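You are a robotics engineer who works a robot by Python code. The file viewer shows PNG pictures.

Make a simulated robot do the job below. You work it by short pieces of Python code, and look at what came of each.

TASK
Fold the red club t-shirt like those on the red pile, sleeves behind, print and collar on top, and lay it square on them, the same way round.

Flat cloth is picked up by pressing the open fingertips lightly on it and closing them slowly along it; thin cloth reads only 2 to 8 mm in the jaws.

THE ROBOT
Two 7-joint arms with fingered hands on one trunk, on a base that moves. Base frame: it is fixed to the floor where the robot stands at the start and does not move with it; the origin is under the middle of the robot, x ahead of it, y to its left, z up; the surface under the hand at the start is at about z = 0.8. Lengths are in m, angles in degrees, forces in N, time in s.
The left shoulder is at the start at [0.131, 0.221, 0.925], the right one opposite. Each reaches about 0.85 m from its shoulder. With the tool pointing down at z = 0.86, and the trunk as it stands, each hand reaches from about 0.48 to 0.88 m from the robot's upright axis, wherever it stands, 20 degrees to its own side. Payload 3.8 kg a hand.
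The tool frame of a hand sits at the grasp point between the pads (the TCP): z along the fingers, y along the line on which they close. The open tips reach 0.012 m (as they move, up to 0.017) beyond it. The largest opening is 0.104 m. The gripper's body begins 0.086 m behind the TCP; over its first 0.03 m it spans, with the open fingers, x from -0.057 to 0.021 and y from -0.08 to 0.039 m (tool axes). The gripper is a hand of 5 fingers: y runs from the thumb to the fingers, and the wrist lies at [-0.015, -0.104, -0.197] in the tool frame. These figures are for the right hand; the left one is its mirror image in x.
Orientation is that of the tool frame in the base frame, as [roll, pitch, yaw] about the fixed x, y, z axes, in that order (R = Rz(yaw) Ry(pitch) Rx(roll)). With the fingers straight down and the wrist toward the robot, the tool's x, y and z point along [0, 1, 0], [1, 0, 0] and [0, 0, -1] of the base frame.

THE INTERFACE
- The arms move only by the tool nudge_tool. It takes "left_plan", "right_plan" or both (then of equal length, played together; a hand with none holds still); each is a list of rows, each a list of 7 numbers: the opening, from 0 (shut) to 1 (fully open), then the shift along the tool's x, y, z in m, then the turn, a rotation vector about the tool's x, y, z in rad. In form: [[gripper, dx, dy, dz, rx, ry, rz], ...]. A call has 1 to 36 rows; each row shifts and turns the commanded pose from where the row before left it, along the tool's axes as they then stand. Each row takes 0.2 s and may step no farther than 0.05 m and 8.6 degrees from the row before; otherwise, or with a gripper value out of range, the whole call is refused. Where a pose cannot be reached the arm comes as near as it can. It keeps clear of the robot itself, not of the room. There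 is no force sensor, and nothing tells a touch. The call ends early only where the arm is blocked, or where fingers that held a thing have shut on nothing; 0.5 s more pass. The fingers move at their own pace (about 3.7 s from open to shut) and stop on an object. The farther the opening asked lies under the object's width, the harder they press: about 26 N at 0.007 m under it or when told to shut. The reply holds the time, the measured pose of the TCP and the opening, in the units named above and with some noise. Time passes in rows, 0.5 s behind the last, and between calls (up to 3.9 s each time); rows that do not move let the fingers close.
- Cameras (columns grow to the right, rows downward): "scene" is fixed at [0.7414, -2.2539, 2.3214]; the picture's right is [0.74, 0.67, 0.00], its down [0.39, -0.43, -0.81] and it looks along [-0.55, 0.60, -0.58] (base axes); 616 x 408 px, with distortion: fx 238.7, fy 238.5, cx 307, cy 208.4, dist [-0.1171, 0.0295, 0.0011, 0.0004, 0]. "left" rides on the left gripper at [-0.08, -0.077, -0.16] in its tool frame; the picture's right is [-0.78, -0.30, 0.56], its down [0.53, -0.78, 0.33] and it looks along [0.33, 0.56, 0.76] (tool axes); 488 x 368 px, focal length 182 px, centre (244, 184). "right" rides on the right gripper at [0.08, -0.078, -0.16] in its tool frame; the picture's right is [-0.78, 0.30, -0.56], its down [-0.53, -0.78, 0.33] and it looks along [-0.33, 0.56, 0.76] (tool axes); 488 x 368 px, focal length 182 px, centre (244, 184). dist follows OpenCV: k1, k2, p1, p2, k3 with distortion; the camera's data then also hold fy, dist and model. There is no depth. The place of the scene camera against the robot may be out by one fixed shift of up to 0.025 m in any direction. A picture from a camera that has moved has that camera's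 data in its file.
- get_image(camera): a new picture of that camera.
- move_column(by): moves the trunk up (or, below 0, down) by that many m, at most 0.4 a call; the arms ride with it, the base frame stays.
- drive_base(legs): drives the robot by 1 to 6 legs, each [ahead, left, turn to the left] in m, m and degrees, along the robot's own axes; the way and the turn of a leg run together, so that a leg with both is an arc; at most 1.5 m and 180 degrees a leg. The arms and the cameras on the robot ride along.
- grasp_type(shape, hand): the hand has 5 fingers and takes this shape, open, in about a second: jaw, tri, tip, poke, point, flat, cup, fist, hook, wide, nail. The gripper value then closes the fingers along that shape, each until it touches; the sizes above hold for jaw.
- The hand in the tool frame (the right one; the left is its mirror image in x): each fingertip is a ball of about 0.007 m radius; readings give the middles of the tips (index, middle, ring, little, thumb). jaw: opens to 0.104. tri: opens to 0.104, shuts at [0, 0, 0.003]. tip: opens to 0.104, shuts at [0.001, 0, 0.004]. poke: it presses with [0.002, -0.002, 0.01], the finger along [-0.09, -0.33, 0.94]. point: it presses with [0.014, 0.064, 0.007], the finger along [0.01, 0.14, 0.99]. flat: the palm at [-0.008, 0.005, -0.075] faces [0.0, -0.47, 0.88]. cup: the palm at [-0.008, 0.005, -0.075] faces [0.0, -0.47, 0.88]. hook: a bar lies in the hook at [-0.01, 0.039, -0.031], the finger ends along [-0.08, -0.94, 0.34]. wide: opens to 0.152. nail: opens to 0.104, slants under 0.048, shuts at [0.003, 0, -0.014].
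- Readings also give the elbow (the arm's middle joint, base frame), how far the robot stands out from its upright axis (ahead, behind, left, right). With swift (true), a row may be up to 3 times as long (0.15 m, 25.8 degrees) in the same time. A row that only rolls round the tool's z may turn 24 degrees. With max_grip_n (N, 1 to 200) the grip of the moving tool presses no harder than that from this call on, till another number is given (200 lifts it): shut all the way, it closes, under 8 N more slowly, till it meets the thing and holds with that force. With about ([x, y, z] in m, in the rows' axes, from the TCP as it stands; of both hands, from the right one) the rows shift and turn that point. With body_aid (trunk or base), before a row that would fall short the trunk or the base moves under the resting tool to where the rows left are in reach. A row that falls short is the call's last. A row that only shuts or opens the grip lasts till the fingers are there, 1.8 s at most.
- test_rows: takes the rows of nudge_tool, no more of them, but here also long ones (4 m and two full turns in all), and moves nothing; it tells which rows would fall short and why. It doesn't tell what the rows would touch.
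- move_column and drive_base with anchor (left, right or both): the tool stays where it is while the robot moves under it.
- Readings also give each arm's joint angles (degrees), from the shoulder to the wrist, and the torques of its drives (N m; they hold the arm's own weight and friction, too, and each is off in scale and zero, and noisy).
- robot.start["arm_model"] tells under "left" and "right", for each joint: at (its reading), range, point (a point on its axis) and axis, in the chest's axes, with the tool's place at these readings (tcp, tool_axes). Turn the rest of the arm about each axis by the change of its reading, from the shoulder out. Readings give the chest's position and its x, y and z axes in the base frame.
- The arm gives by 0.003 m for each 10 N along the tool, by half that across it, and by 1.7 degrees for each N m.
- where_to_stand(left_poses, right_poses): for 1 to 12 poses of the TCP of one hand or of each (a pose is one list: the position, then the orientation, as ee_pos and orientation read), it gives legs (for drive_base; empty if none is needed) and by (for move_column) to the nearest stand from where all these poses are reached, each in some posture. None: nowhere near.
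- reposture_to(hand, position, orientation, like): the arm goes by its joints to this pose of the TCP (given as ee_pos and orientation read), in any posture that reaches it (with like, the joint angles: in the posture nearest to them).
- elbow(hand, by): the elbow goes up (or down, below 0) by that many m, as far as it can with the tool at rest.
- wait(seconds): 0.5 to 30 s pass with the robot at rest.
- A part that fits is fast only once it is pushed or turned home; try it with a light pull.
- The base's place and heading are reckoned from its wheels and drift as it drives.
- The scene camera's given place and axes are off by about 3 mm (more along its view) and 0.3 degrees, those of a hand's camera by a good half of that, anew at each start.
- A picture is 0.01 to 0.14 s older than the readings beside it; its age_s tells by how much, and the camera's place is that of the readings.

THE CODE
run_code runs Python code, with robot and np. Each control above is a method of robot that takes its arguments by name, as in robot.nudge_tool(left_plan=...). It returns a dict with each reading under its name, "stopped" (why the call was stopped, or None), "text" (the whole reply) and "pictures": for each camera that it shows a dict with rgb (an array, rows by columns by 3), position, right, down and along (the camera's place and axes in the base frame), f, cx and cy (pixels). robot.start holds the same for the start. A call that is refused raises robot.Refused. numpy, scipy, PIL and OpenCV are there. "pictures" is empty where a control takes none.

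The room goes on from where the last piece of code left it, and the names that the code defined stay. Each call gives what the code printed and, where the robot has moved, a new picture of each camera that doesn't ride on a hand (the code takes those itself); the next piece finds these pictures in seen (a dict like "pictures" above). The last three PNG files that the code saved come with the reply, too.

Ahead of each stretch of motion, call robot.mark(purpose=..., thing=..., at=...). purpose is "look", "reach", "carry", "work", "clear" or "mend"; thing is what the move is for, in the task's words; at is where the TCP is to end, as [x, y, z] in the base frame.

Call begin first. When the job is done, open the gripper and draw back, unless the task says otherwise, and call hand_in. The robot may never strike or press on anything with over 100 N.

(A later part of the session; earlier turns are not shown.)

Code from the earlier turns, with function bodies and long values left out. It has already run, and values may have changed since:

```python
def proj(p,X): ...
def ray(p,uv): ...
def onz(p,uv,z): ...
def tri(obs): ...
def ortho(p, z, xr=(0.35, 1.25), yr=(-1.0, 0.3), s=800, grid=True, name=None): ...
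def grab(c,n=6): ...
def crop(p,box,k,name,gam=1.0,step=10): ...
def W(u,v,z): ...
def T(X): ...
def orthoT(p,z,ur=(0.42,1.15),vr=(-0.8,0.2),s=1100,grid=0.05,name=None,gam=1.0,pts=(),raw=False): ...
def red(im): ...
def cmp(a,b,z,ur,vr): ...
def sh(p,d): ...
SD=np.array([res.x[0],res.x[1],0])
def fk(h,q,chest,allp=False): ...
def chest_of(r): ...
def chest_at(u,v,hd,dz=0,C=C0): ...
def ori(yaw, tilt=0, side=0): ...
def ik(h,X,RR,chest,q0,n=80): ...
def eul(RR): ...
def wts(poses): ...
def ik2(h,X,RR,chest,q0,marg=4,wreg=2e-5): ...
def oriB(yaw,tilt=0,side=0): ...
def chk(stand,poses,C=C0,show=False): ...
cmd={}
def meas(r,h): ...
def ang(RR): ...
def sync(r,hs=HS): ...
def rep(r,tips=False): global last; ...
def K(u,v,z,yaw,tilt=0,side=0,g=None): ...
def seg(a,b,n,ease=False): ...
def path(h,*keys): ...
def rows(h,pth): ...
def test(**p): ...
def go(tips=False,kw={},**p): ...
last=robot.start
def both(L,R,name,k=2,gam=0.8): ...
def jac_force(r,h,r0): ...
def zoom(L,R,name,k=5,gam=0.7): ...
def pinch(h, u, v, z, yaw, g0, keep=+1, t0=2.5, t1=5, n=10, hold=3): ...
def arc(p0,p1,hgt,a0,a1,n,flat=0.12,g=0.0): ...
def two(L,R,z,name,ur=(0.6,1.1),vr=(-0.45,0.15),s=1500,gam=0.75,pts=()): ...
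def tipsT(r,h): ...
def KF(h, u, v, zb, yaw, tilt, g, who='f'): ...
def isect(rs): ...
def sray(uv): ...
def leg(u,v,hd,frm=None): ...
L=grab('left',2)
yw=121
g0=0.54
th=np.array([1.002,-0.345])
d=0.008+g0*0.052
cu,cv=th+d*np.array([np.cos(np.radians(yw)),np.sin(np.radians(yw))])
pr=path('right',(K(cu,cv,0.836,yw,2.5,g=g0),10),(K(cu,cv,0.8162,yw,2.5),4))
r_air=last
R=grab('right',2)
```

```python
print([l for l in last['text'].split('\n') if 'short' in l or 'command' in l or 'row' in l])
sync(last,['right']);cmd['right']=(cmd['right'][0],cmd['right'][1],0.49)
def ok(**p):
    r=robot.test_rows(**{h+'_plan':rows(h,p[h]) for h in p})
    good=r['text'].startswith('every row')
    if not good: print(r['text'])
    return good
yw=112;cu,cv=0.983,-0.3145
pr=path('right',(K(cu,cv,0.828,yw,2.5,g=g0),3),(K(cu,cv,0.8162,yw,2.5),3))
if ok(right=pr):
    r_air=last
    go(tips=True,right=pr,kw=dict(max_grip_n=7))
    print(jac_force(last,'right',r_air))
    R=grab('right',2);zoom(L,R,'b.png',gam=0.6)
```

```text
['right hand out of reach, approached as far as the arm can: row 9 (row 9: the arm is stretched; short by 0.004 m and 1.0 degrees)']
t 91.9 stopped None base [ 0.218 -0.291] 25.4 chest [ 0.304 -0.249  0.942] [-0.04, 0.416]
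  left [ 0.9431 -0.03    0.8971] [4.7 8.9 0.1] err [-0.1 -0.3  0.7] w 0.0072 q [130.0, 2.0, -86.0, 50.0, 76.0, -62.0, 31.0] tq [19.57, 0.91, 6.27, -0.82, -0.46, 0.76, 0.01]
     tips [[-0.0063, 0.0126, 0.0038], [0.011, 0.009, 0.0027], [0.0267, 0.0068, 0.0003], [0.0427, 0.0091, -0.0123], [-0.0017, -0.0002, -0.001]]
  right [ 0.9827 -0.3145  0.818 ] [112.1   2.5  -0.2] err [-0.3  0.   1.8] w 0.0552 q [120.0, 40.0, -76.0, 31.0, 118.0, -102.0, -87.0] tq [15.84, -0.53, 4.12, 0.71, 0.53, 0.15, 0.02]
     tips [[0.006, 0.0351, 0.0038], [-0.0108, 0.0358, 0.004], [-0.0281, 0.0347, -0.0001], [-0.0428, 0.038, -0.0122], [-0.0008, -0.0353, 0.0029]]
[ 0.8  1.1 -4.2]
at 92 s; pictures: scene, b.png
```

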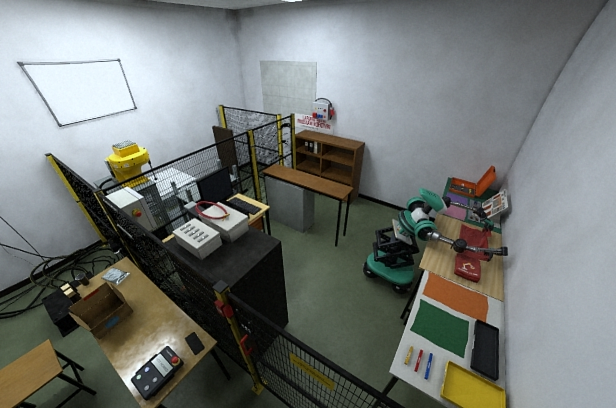

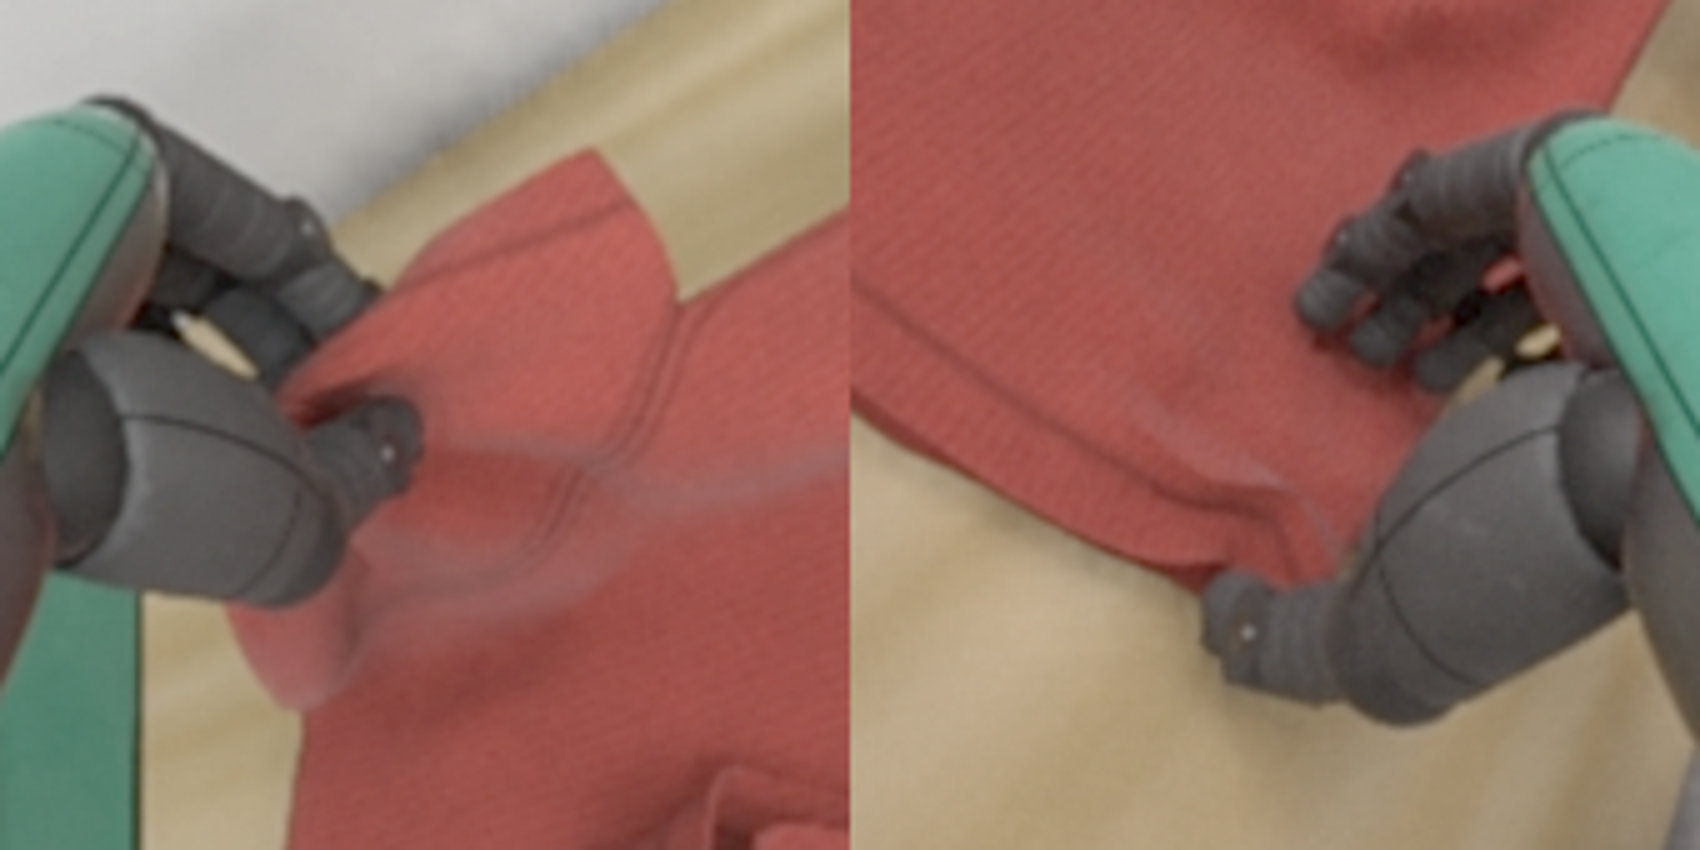

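```python
def gather(u,v,z,yaw,g0,ga,gb,keep,ta,tb,n):
    out=[]
    for i in range(1,n+1):
        s=i/n; g=ga+(gb-ga)*s; d=keep*(g0-g)*0.052
        out.append(K(u+d*np.cos(np.radians(yaw)),v+d*np.sin(np.radians(yaw)),z,yaw,ta+(tb-ta)*s,g=g))
    return out
go(tips=True,right=gather(cu,cv,0.8160,yw,g0,g0,0.22,0.8,2.5,3.5,11),kw=dict(max_grip_n=7))
R=grab('right',2);zoom(L,R,'b.png',gam=0.6)
```

```text
t 94.6 stopped None base [ 0.218 -0.291] 25.4 chest [ 0.304 -0.249  0.942] [-0.04, 0.416]
  left [ 0.9435 -0.0299  0.8966] [4.7 8.8 0.1] err [ 0.3 -0.2  0.2] w 0.0072 q [130.0, 2.0, -86.0, 50.0, 76.0, -62.0, 31.0] tq [20.23, 1.1, 6.45, -0.74, -0.46, 0.74, -0.01]
     tips [[-0.0063, 0.0126, 0.0038], [0.011, 0.009, 0.0027], [0.0267, 0.0068, 0.0003], [0.0427, 0.0091, -0.0123], [-0.0017, -0.0002, -0.001]]
  right [ 0.9772 -0.3024  0.8161] [1.12e+02 3.40e+00 1.00e-01] err [-0.8 -0.3  0.1] w 0.0201 q [119.0, 41.0, -75.0, 35.0, 119.0, -101.0, -84.0] tq [16.98, -0.44, 4.68, 0.19, 0.52, -0.03, 0.07]
     tips [[0.0059, 0.0156, 0.0029], [-0.0104, 0.0168, 0.0029], [-0.0277, 0.0136, -0.0005], [-0.043, 0.0155, -0.012], [0.0015, -0.0105, 0.0017]]
at 95 s; pictures: scene, b.png
```

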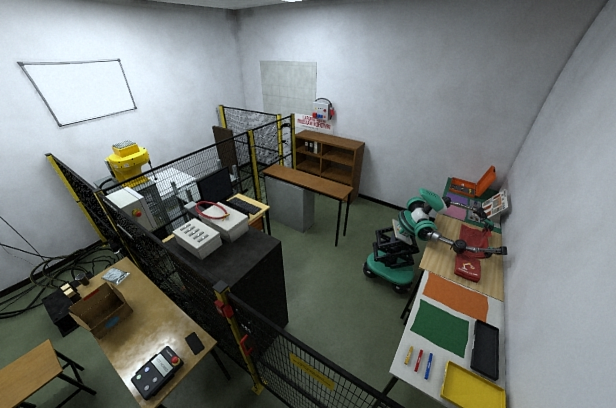

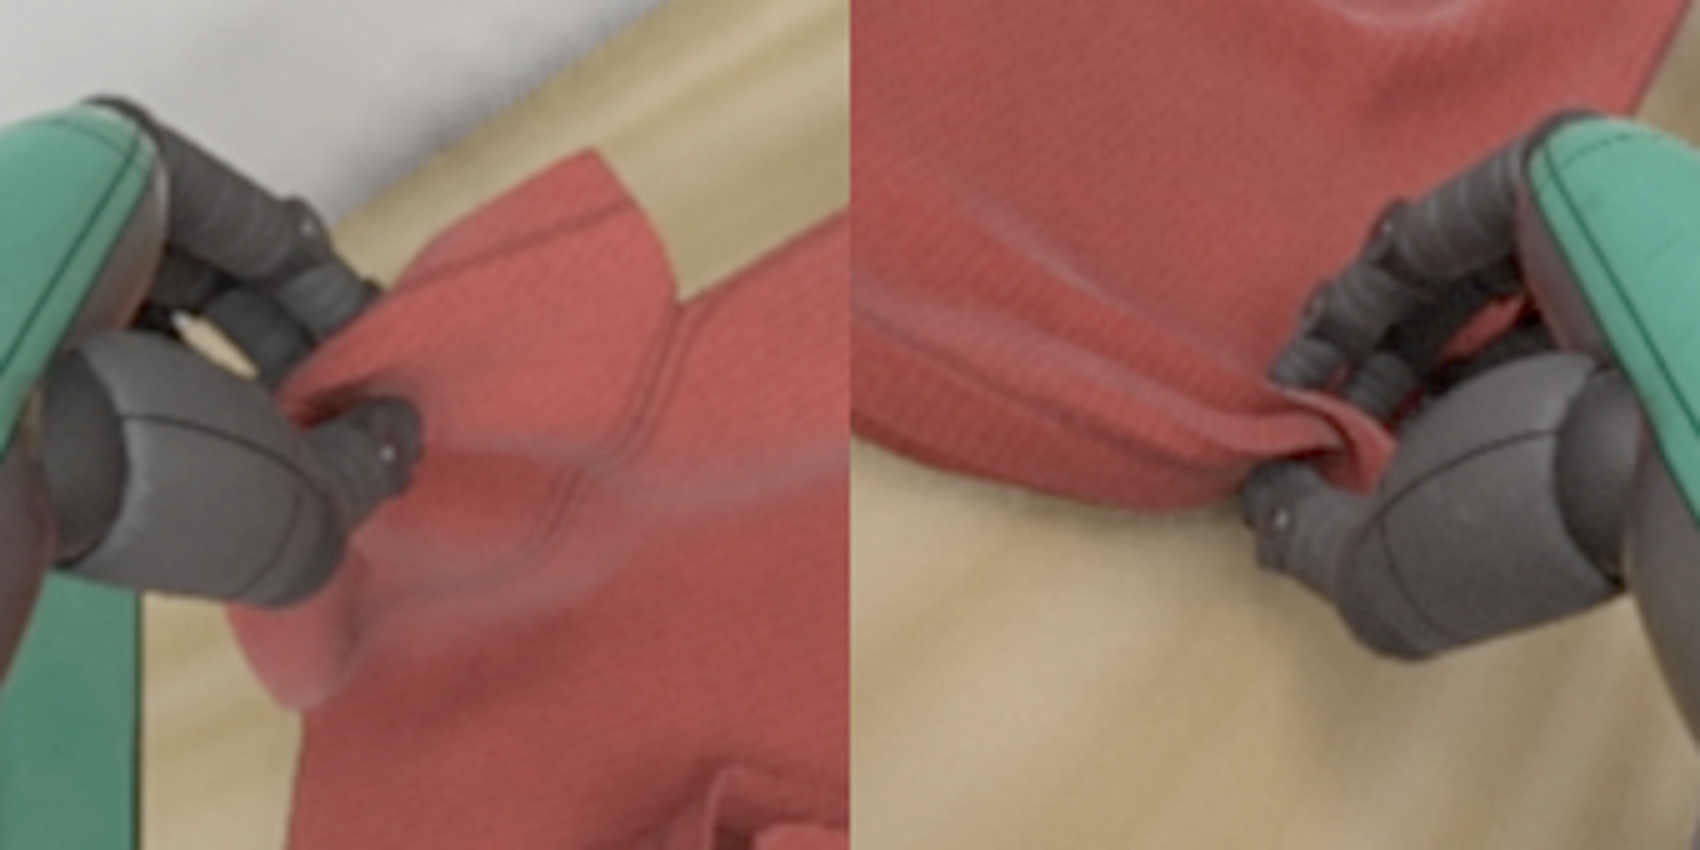

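```python
pr=gather(cu,cv,0.8145,yw,g0,0.22,0.0,0.7,3.5,5,5);pr+=[pr[-1]]*3
go(tips=True,right=pr,kw=dict(max_grip_n=14))
L=grab('left',2);R=grab('right',2);zoom(L,R,'b.png',gam=0.6);two(L,R,0.81,'a.png',ur=(0.66,1.1))
Sc=sh(grab('scene',8),SD);orthoT(Sc,0.815,(0.62,1.1),(-0.5,0.2),1500,name='c.png',gam=0.7)
```

```text
t 96.8 stopped None base [ 0.218 -0.291] 25.4 chest [ 0.304 -0.249  0.942] [-0.04, 0.416]
  left [ 0.9433 -0.0301  0.8967] [4.7 8.8 0.1] err [ 0.  -0.4  0.3] w 0.0072 q [130.0, 2.0, -86.0, 50.0, 76.0, -62.0, 31.0] tq [20.19, 0.89, 6.3, -0.8, -0.44, 0.73, -0.01]
     tips [[-0.0063, 0.0126, 0.0038], [0.011, 0.009, 0.0027], [0.0267, 0.0068, 0.0003], [0.0427, 0.0091, -0.0123], [-0.0017, -0.0002, -0.001]]
  right [ 0.9752 -0.2969  0.8161] [112.1   5.2  -0.2] err [-0.4 -0.6  1.6] w 0.0102 q [118.0, 41.0, -74.0, 36.0, 120.0, -100.0, -84.0] tq [16.0, -0.87, 4.33, 0.53, 0.52, 0.08, 0.07]
     tips [[0.0053, 0.0126, 0.0027], [-0.0098, 0.0121, 0.0038], [-0.0277, 0.0075, -0.0005], [-0.0419, 0.0105, -0.0118], [0.0002, -0.0056, 0.0007]]
at 97 s; pictures: scene, b.png, a.png, c.png
```

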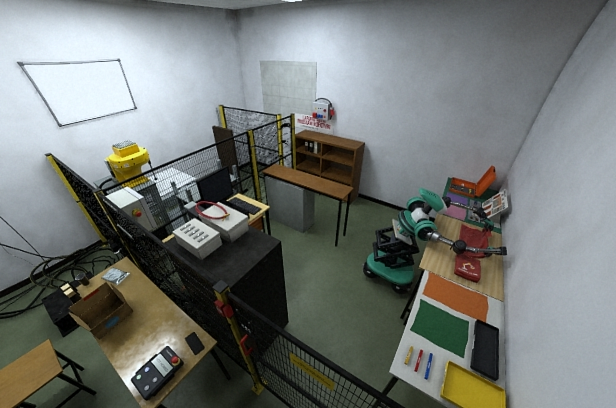

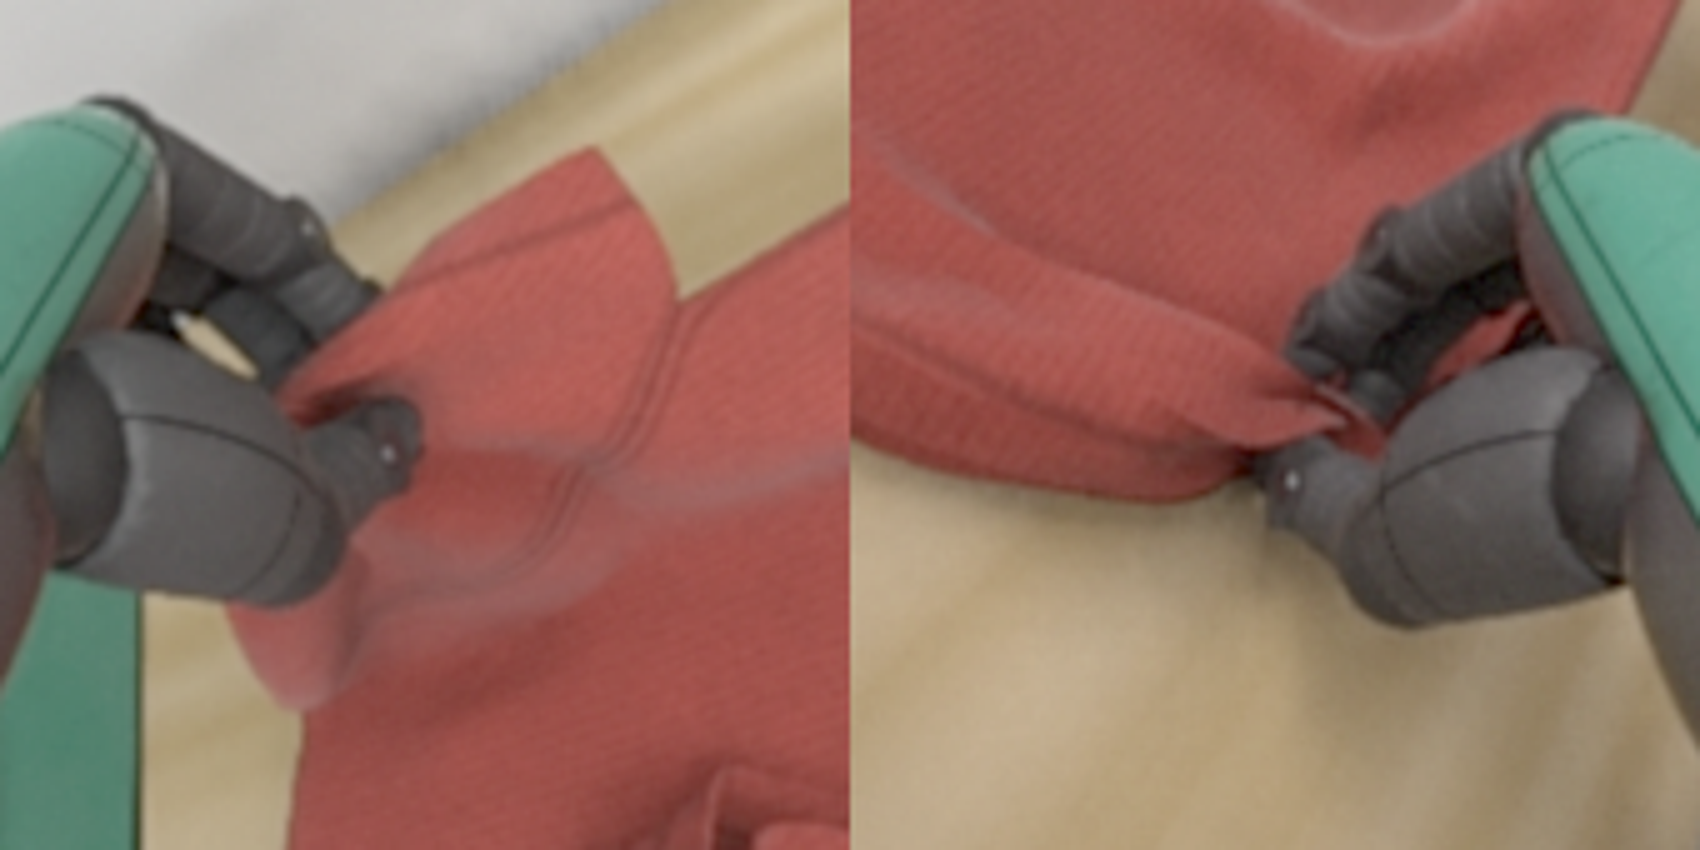

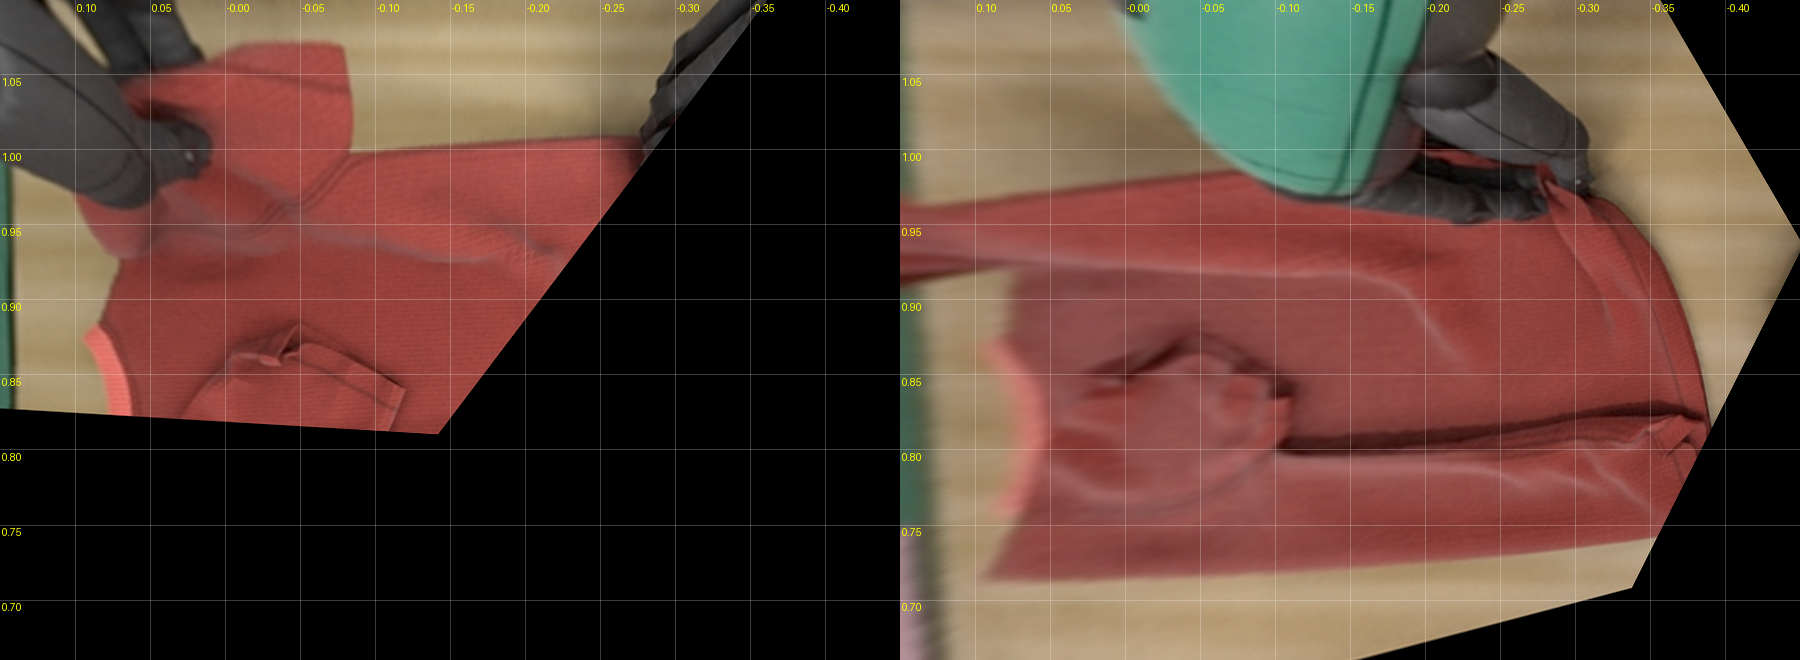

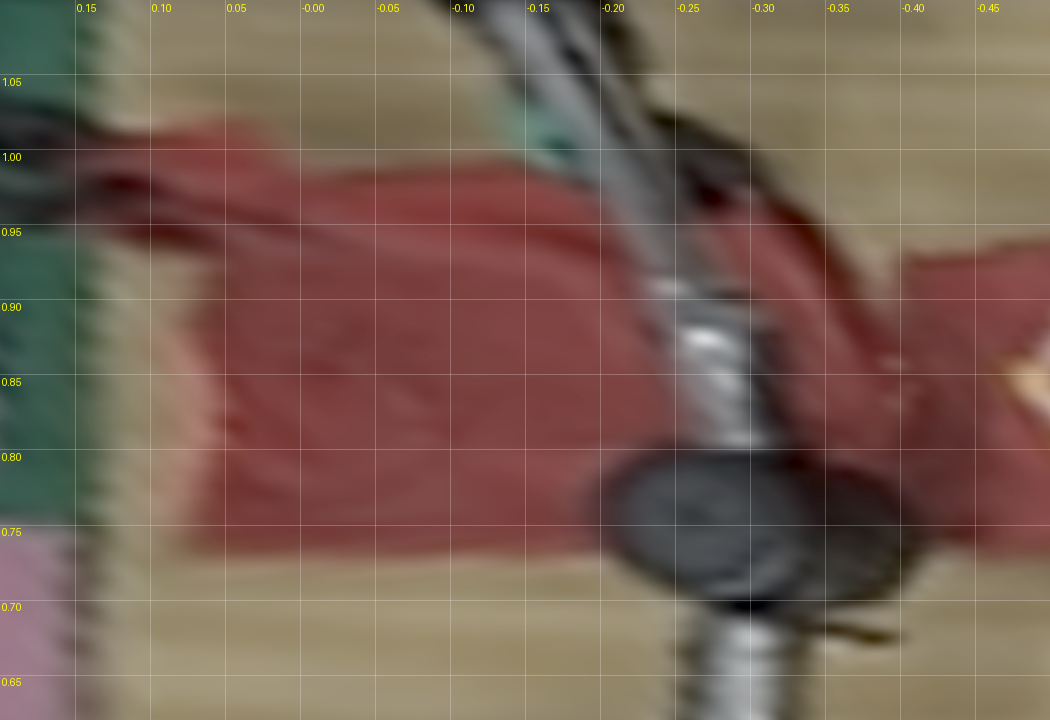

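```python
AR=arc((0.9756,-0.2963,0.8145),(0.885,-0.308,0.834),0.042,(112,5,0),(72,5,-32),18)
AL=path('left',(K(0.930,-0.030,0.902,5,10),8),(K(0.885,-0.029,0.888,4,13),4),(K(0.836,-0.028,0.842,2,18),6))
robot.mark(purpose='work',thing='fold the far side and sleeve of the red club t-shirt behind',at=W(0.836,-0.028,0.842).tolist())
if ok(left=AL,right=AR):
    go(left=AL,right=AR)
    L=grab('left',3);R=grab('right',3);both(L,R,'c.png',gam=0.65);two(L,R,0.814,'a.png',ur=(0.66,1.06))
    Sc=sh(grab('scene',8),SD);orthoT(Sc,0.815,(0.62,1.1),(-0.5,0.2),1500,name='b.png',gam=0.7)
```

```text
t 101.1 stopped None base [ 0.218 -0.291] 25.4 chest [ 0.304 -0.249  0.941] [-0.04, 0.416]
  left [ 0.8362 -0.029   0.8423] [ 1.9 17.7 -0.1] err [ 0.2 -1.   0.3] w 0.0036 q [128.0, 31.0, -92.0, 101.0, 57.0, -57.0, 59.0] tq [16.5, 0.05, 9.0, -1.28, -0.74, 0.25, -0.07]
  right [ 0.8844 -0.3079  0.8343] [ 71.9   5.1 -32. ] err [-0.6  0.1  0.3] w 0.0051 q [117.0, 86.0, -78.0, 125.0, 73.0, -56.0, -10.0] tq [8.49, -0.02, 7.8, -2.14, -0.34, 0.66, 0.03]
at 102 s; pictures: scene, c.png, a.png, b.png
```

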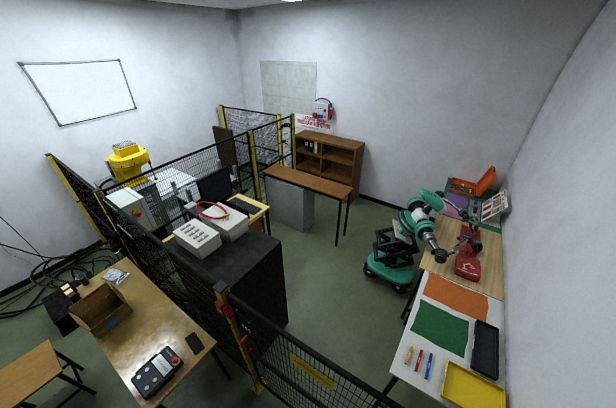

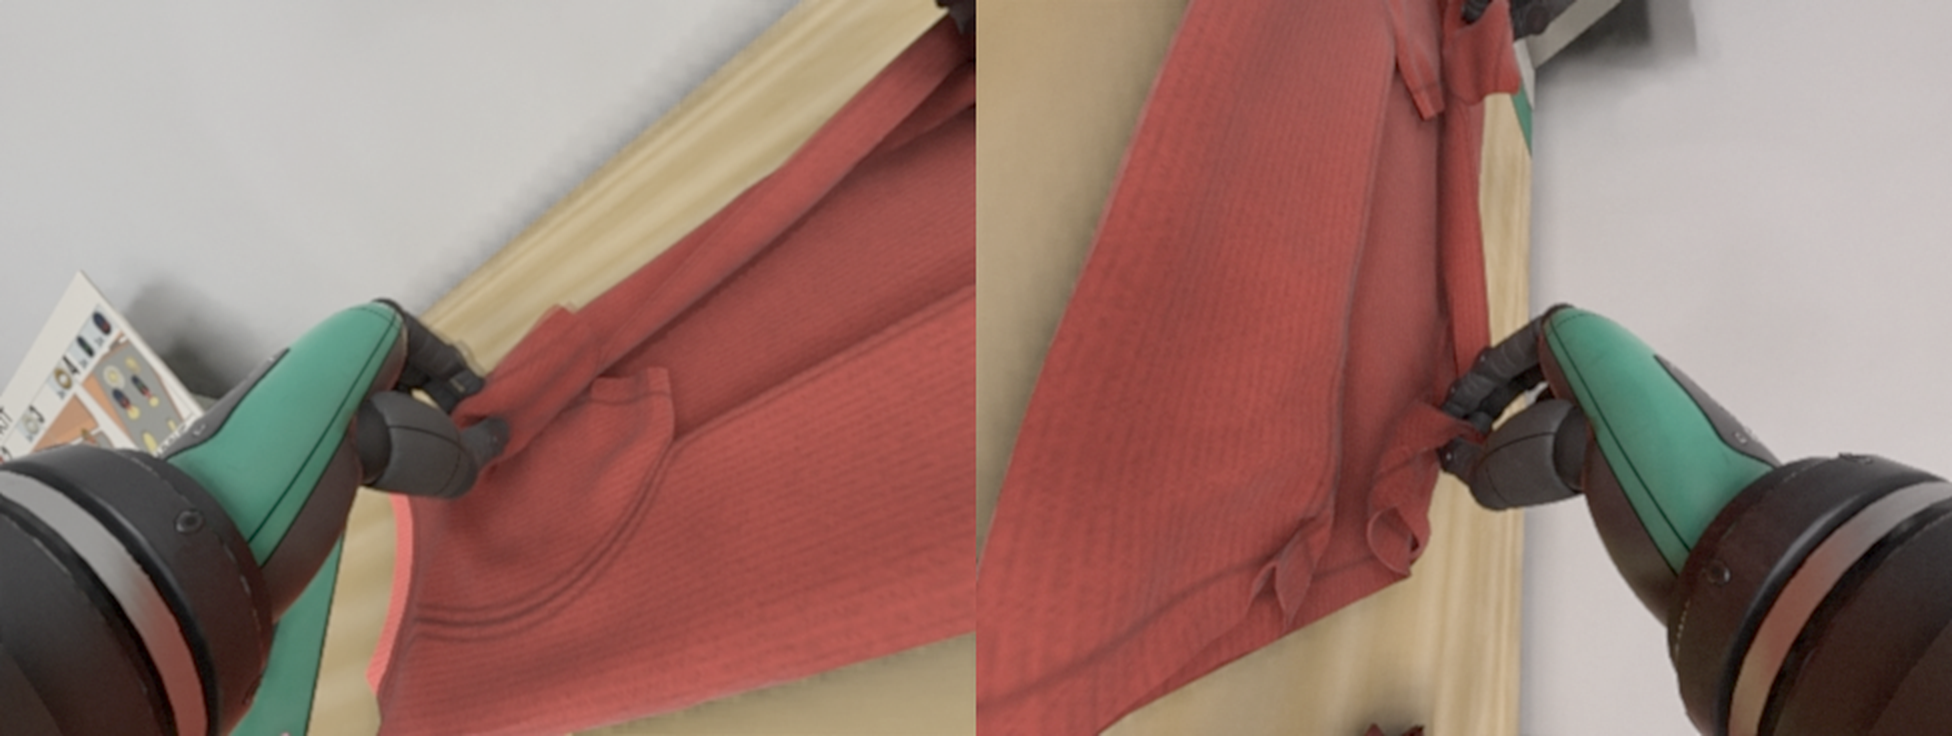

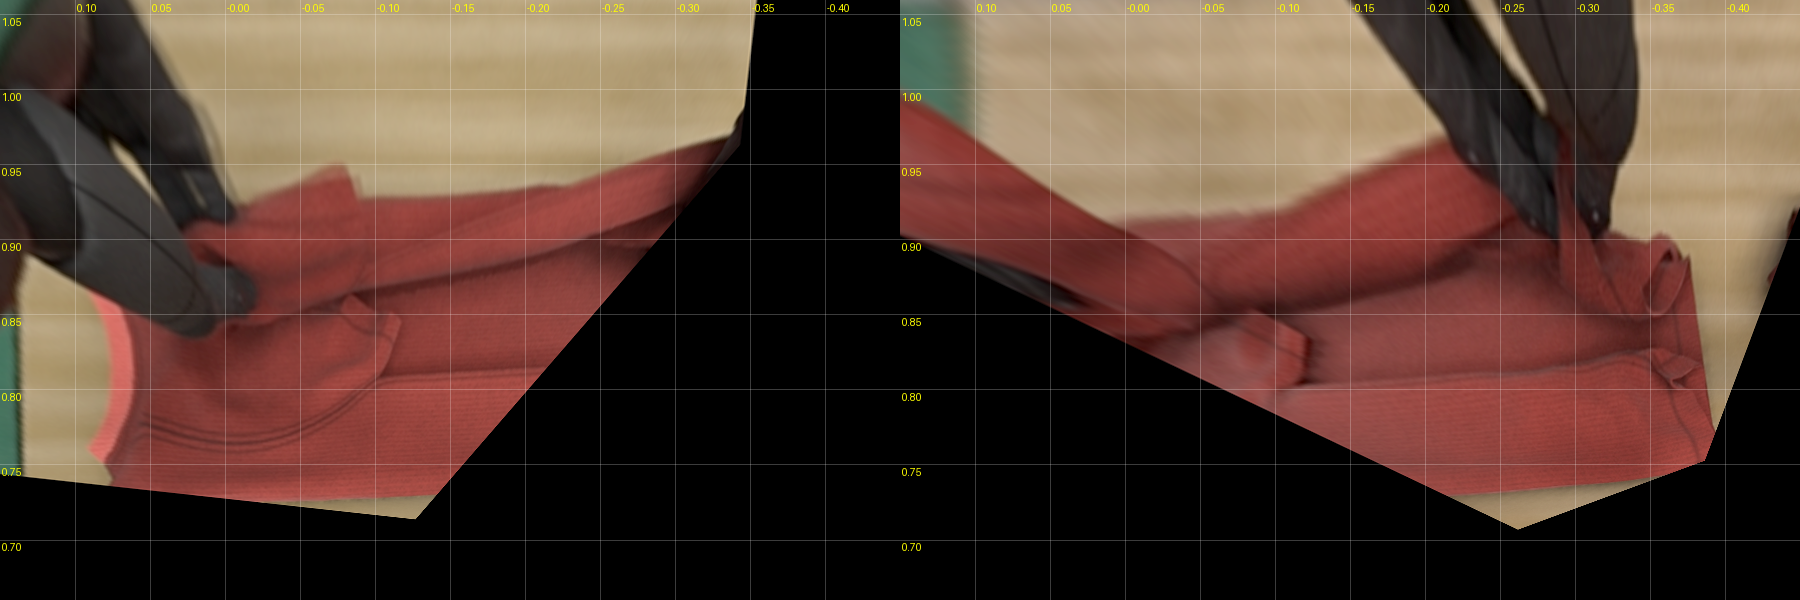

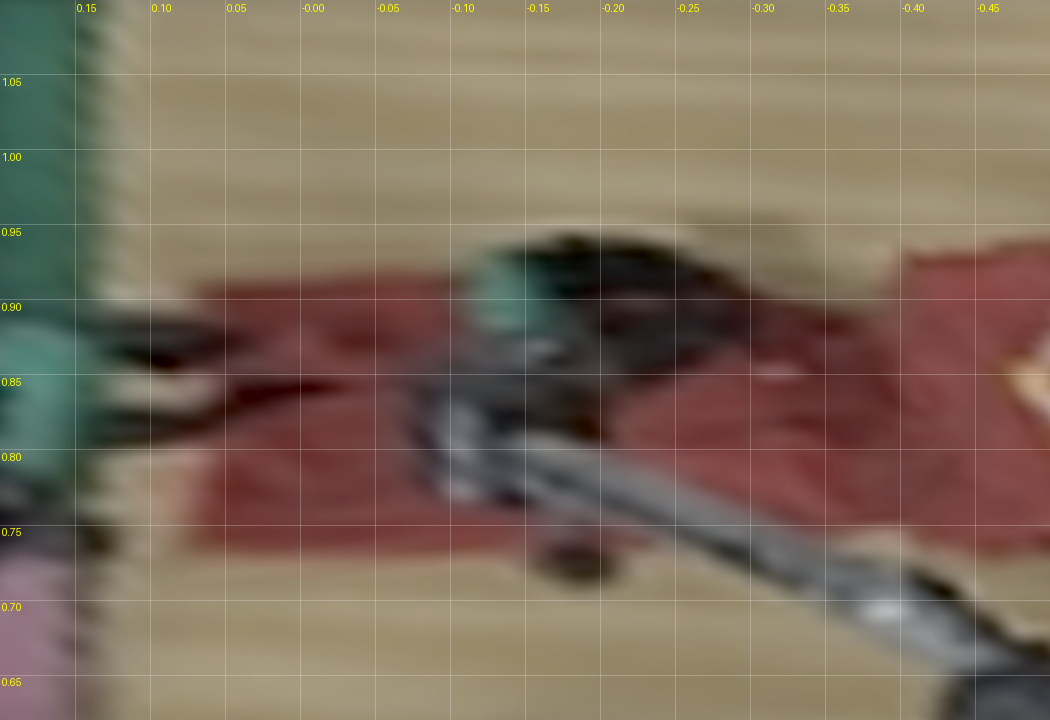

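```python
L=grab('left',4);R=grab('right',5)
crop(R,(120,0,330,340),4,'a.png',0.55,20);crop(R,(130,170,280,320),7,'b.png',0.5,10);crop(L,(180,0,488,330),4,'c.png',0.55,20)
print(T(R['position']),T(L['position']),last['left_fingertips'],last['right_fingertips'])
```

```text
[ 0.71259013 -0.34186072  0.921     ] [ 0.71611541 -0.11389796  0.9709    ] [[-0.0021, 0.0131, 0.0037], [0.0118, 0.0077, 0.0025], [0.027, 0.0058, -0.0006], [0.0416, 0.0065, -0.0115], [-0.0011, 0.0012, -0.0007]] [[0.0075, 0.0095, 0.0043], [-0.012, 0.0116, 0.0043], [-0.0277, 0.0054, 0.0001], [-0.0427, 0.0057, -0.0125], [-0.0004, -0.0059, 0.0009]]
at 102 s; pictures: a.png, b.png, c.png
```

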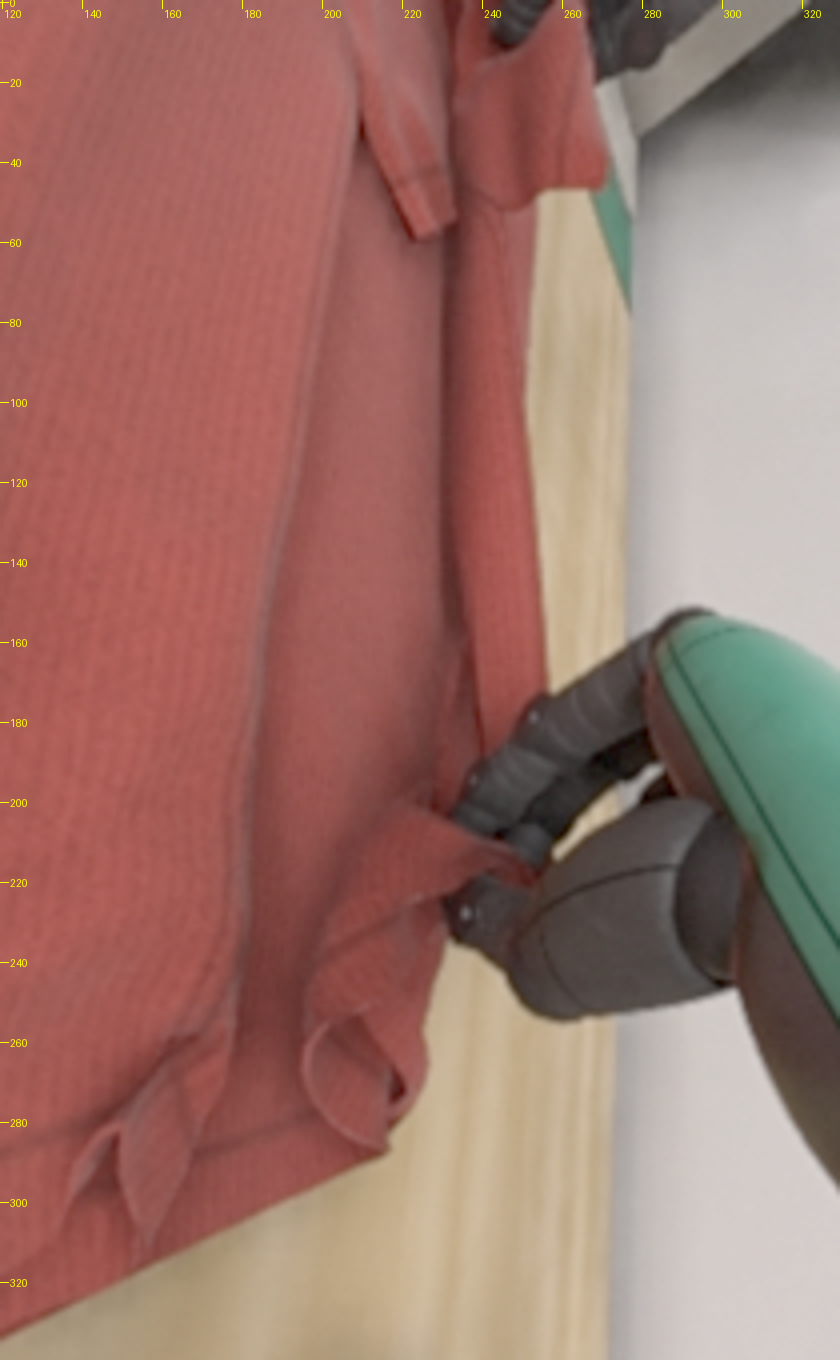

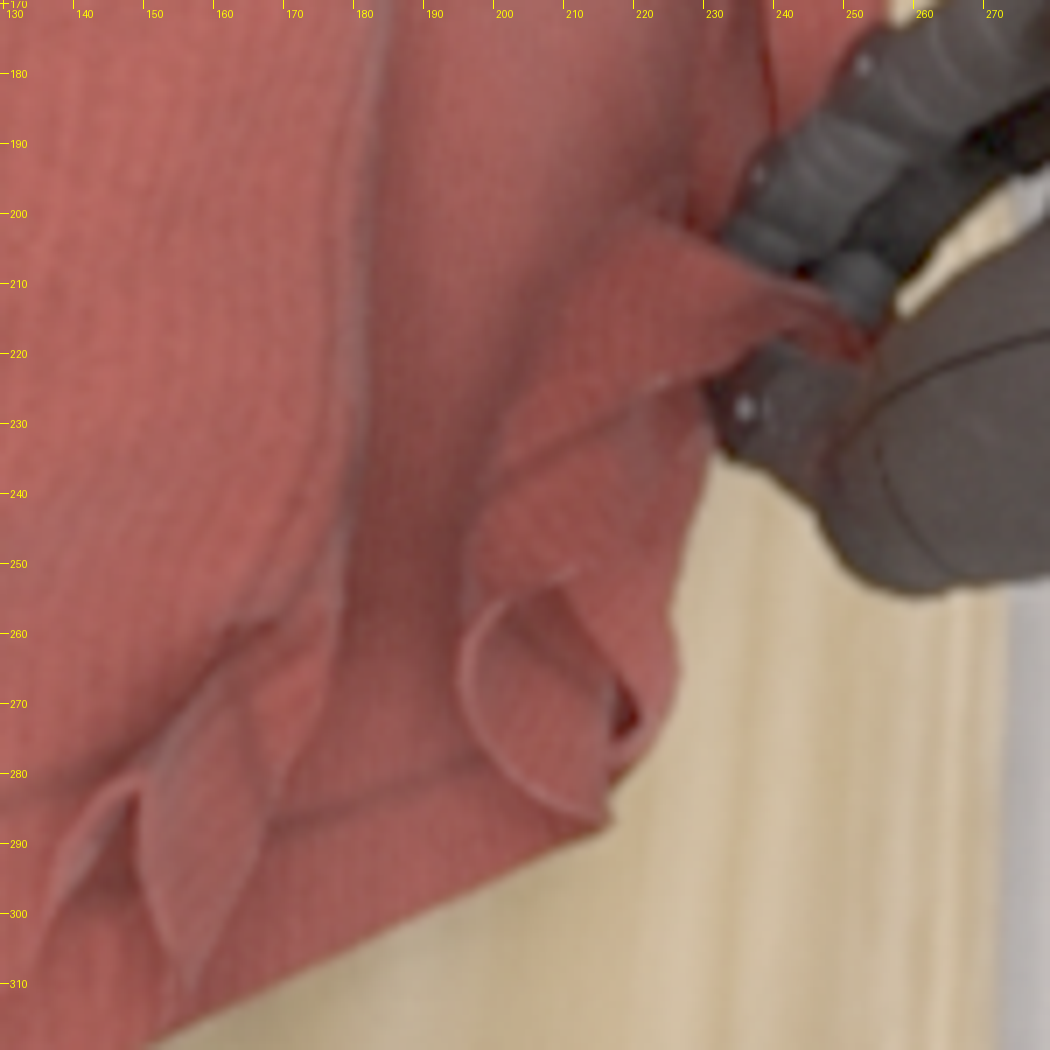

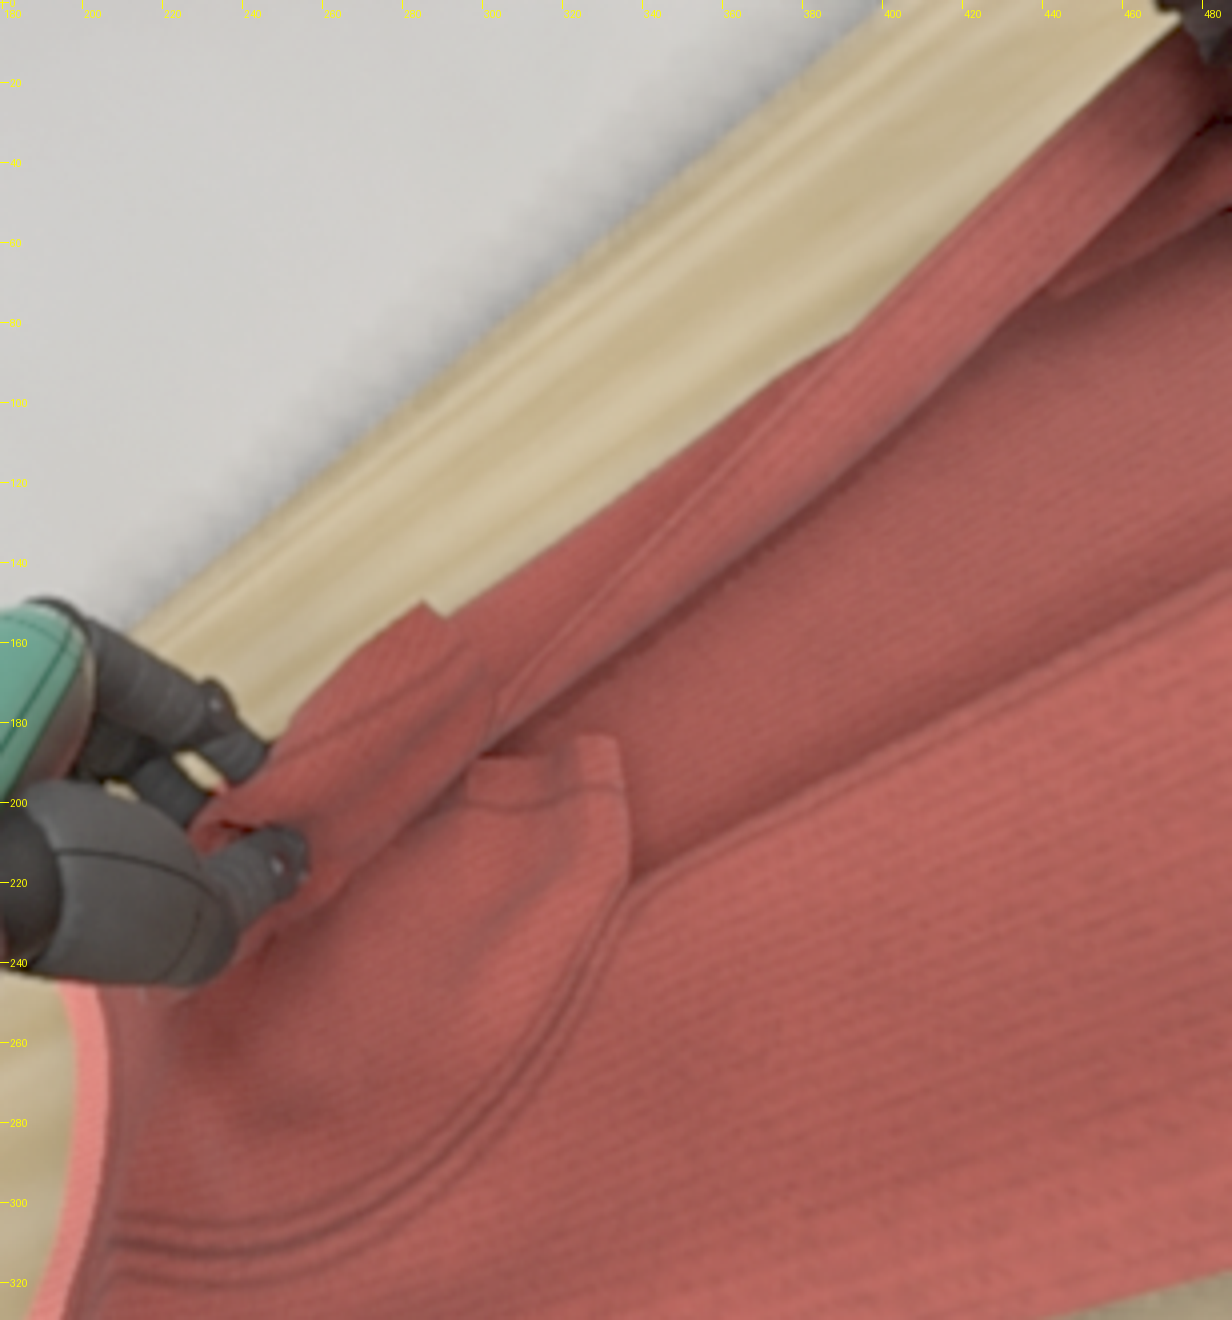

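```python
robot.mark(purpose='mend',thing='rolled hem end of the far fold of the red club t-shirt',at=W(0.955,-0.315,0.855).tolist())
pr=path('right',(K(0.925,-0.310,0.858,80,5,-24),4),(K(0.958,-0.313,0.853,88,5,-18),4))
if ok(right=pr):
    go(right=pr)
    L=grab('left',2);R=grab('right',3);both(L,R,'c.png',gam=0.6);two(L,R,0.812,'a.png',ur=(0.66,1.06));crop(R,(100,100,320,320),5,'b.png',0.5,20)
```

```text
t 103.9 stopped None base [ 0.218 -0.291] 25.4 chest [ 0.305 -0.249  0.941] [-0.04, 0.416]
  left [ 0.8369 -0.0291  0.8424] [ 1.8 18.   0.1] err [ 0.9 -1.1  0.4] w 0.0015 q [128.0, 31.0, -92.0, 101.0, 56.0, -57.0, 59.0] tq [16.84, 0.32, 8.49, -1.7, -0.8, -0.02, -0.1]
  right [ 0.9576 -0.3126  0.8525] [ 88.    5.1 -17.8] err [-0.4  0.4 -0.5] w 0.0051 q [117.0, 71.0, -73.0, 88.0, 109.0, -67.0, -52.0] tq [12.47, 1.63, 8.49, -1.15, -0.17, 0.87, 0.06]
at 104 s; pictures: scene, c.png, a.png, b.png
```

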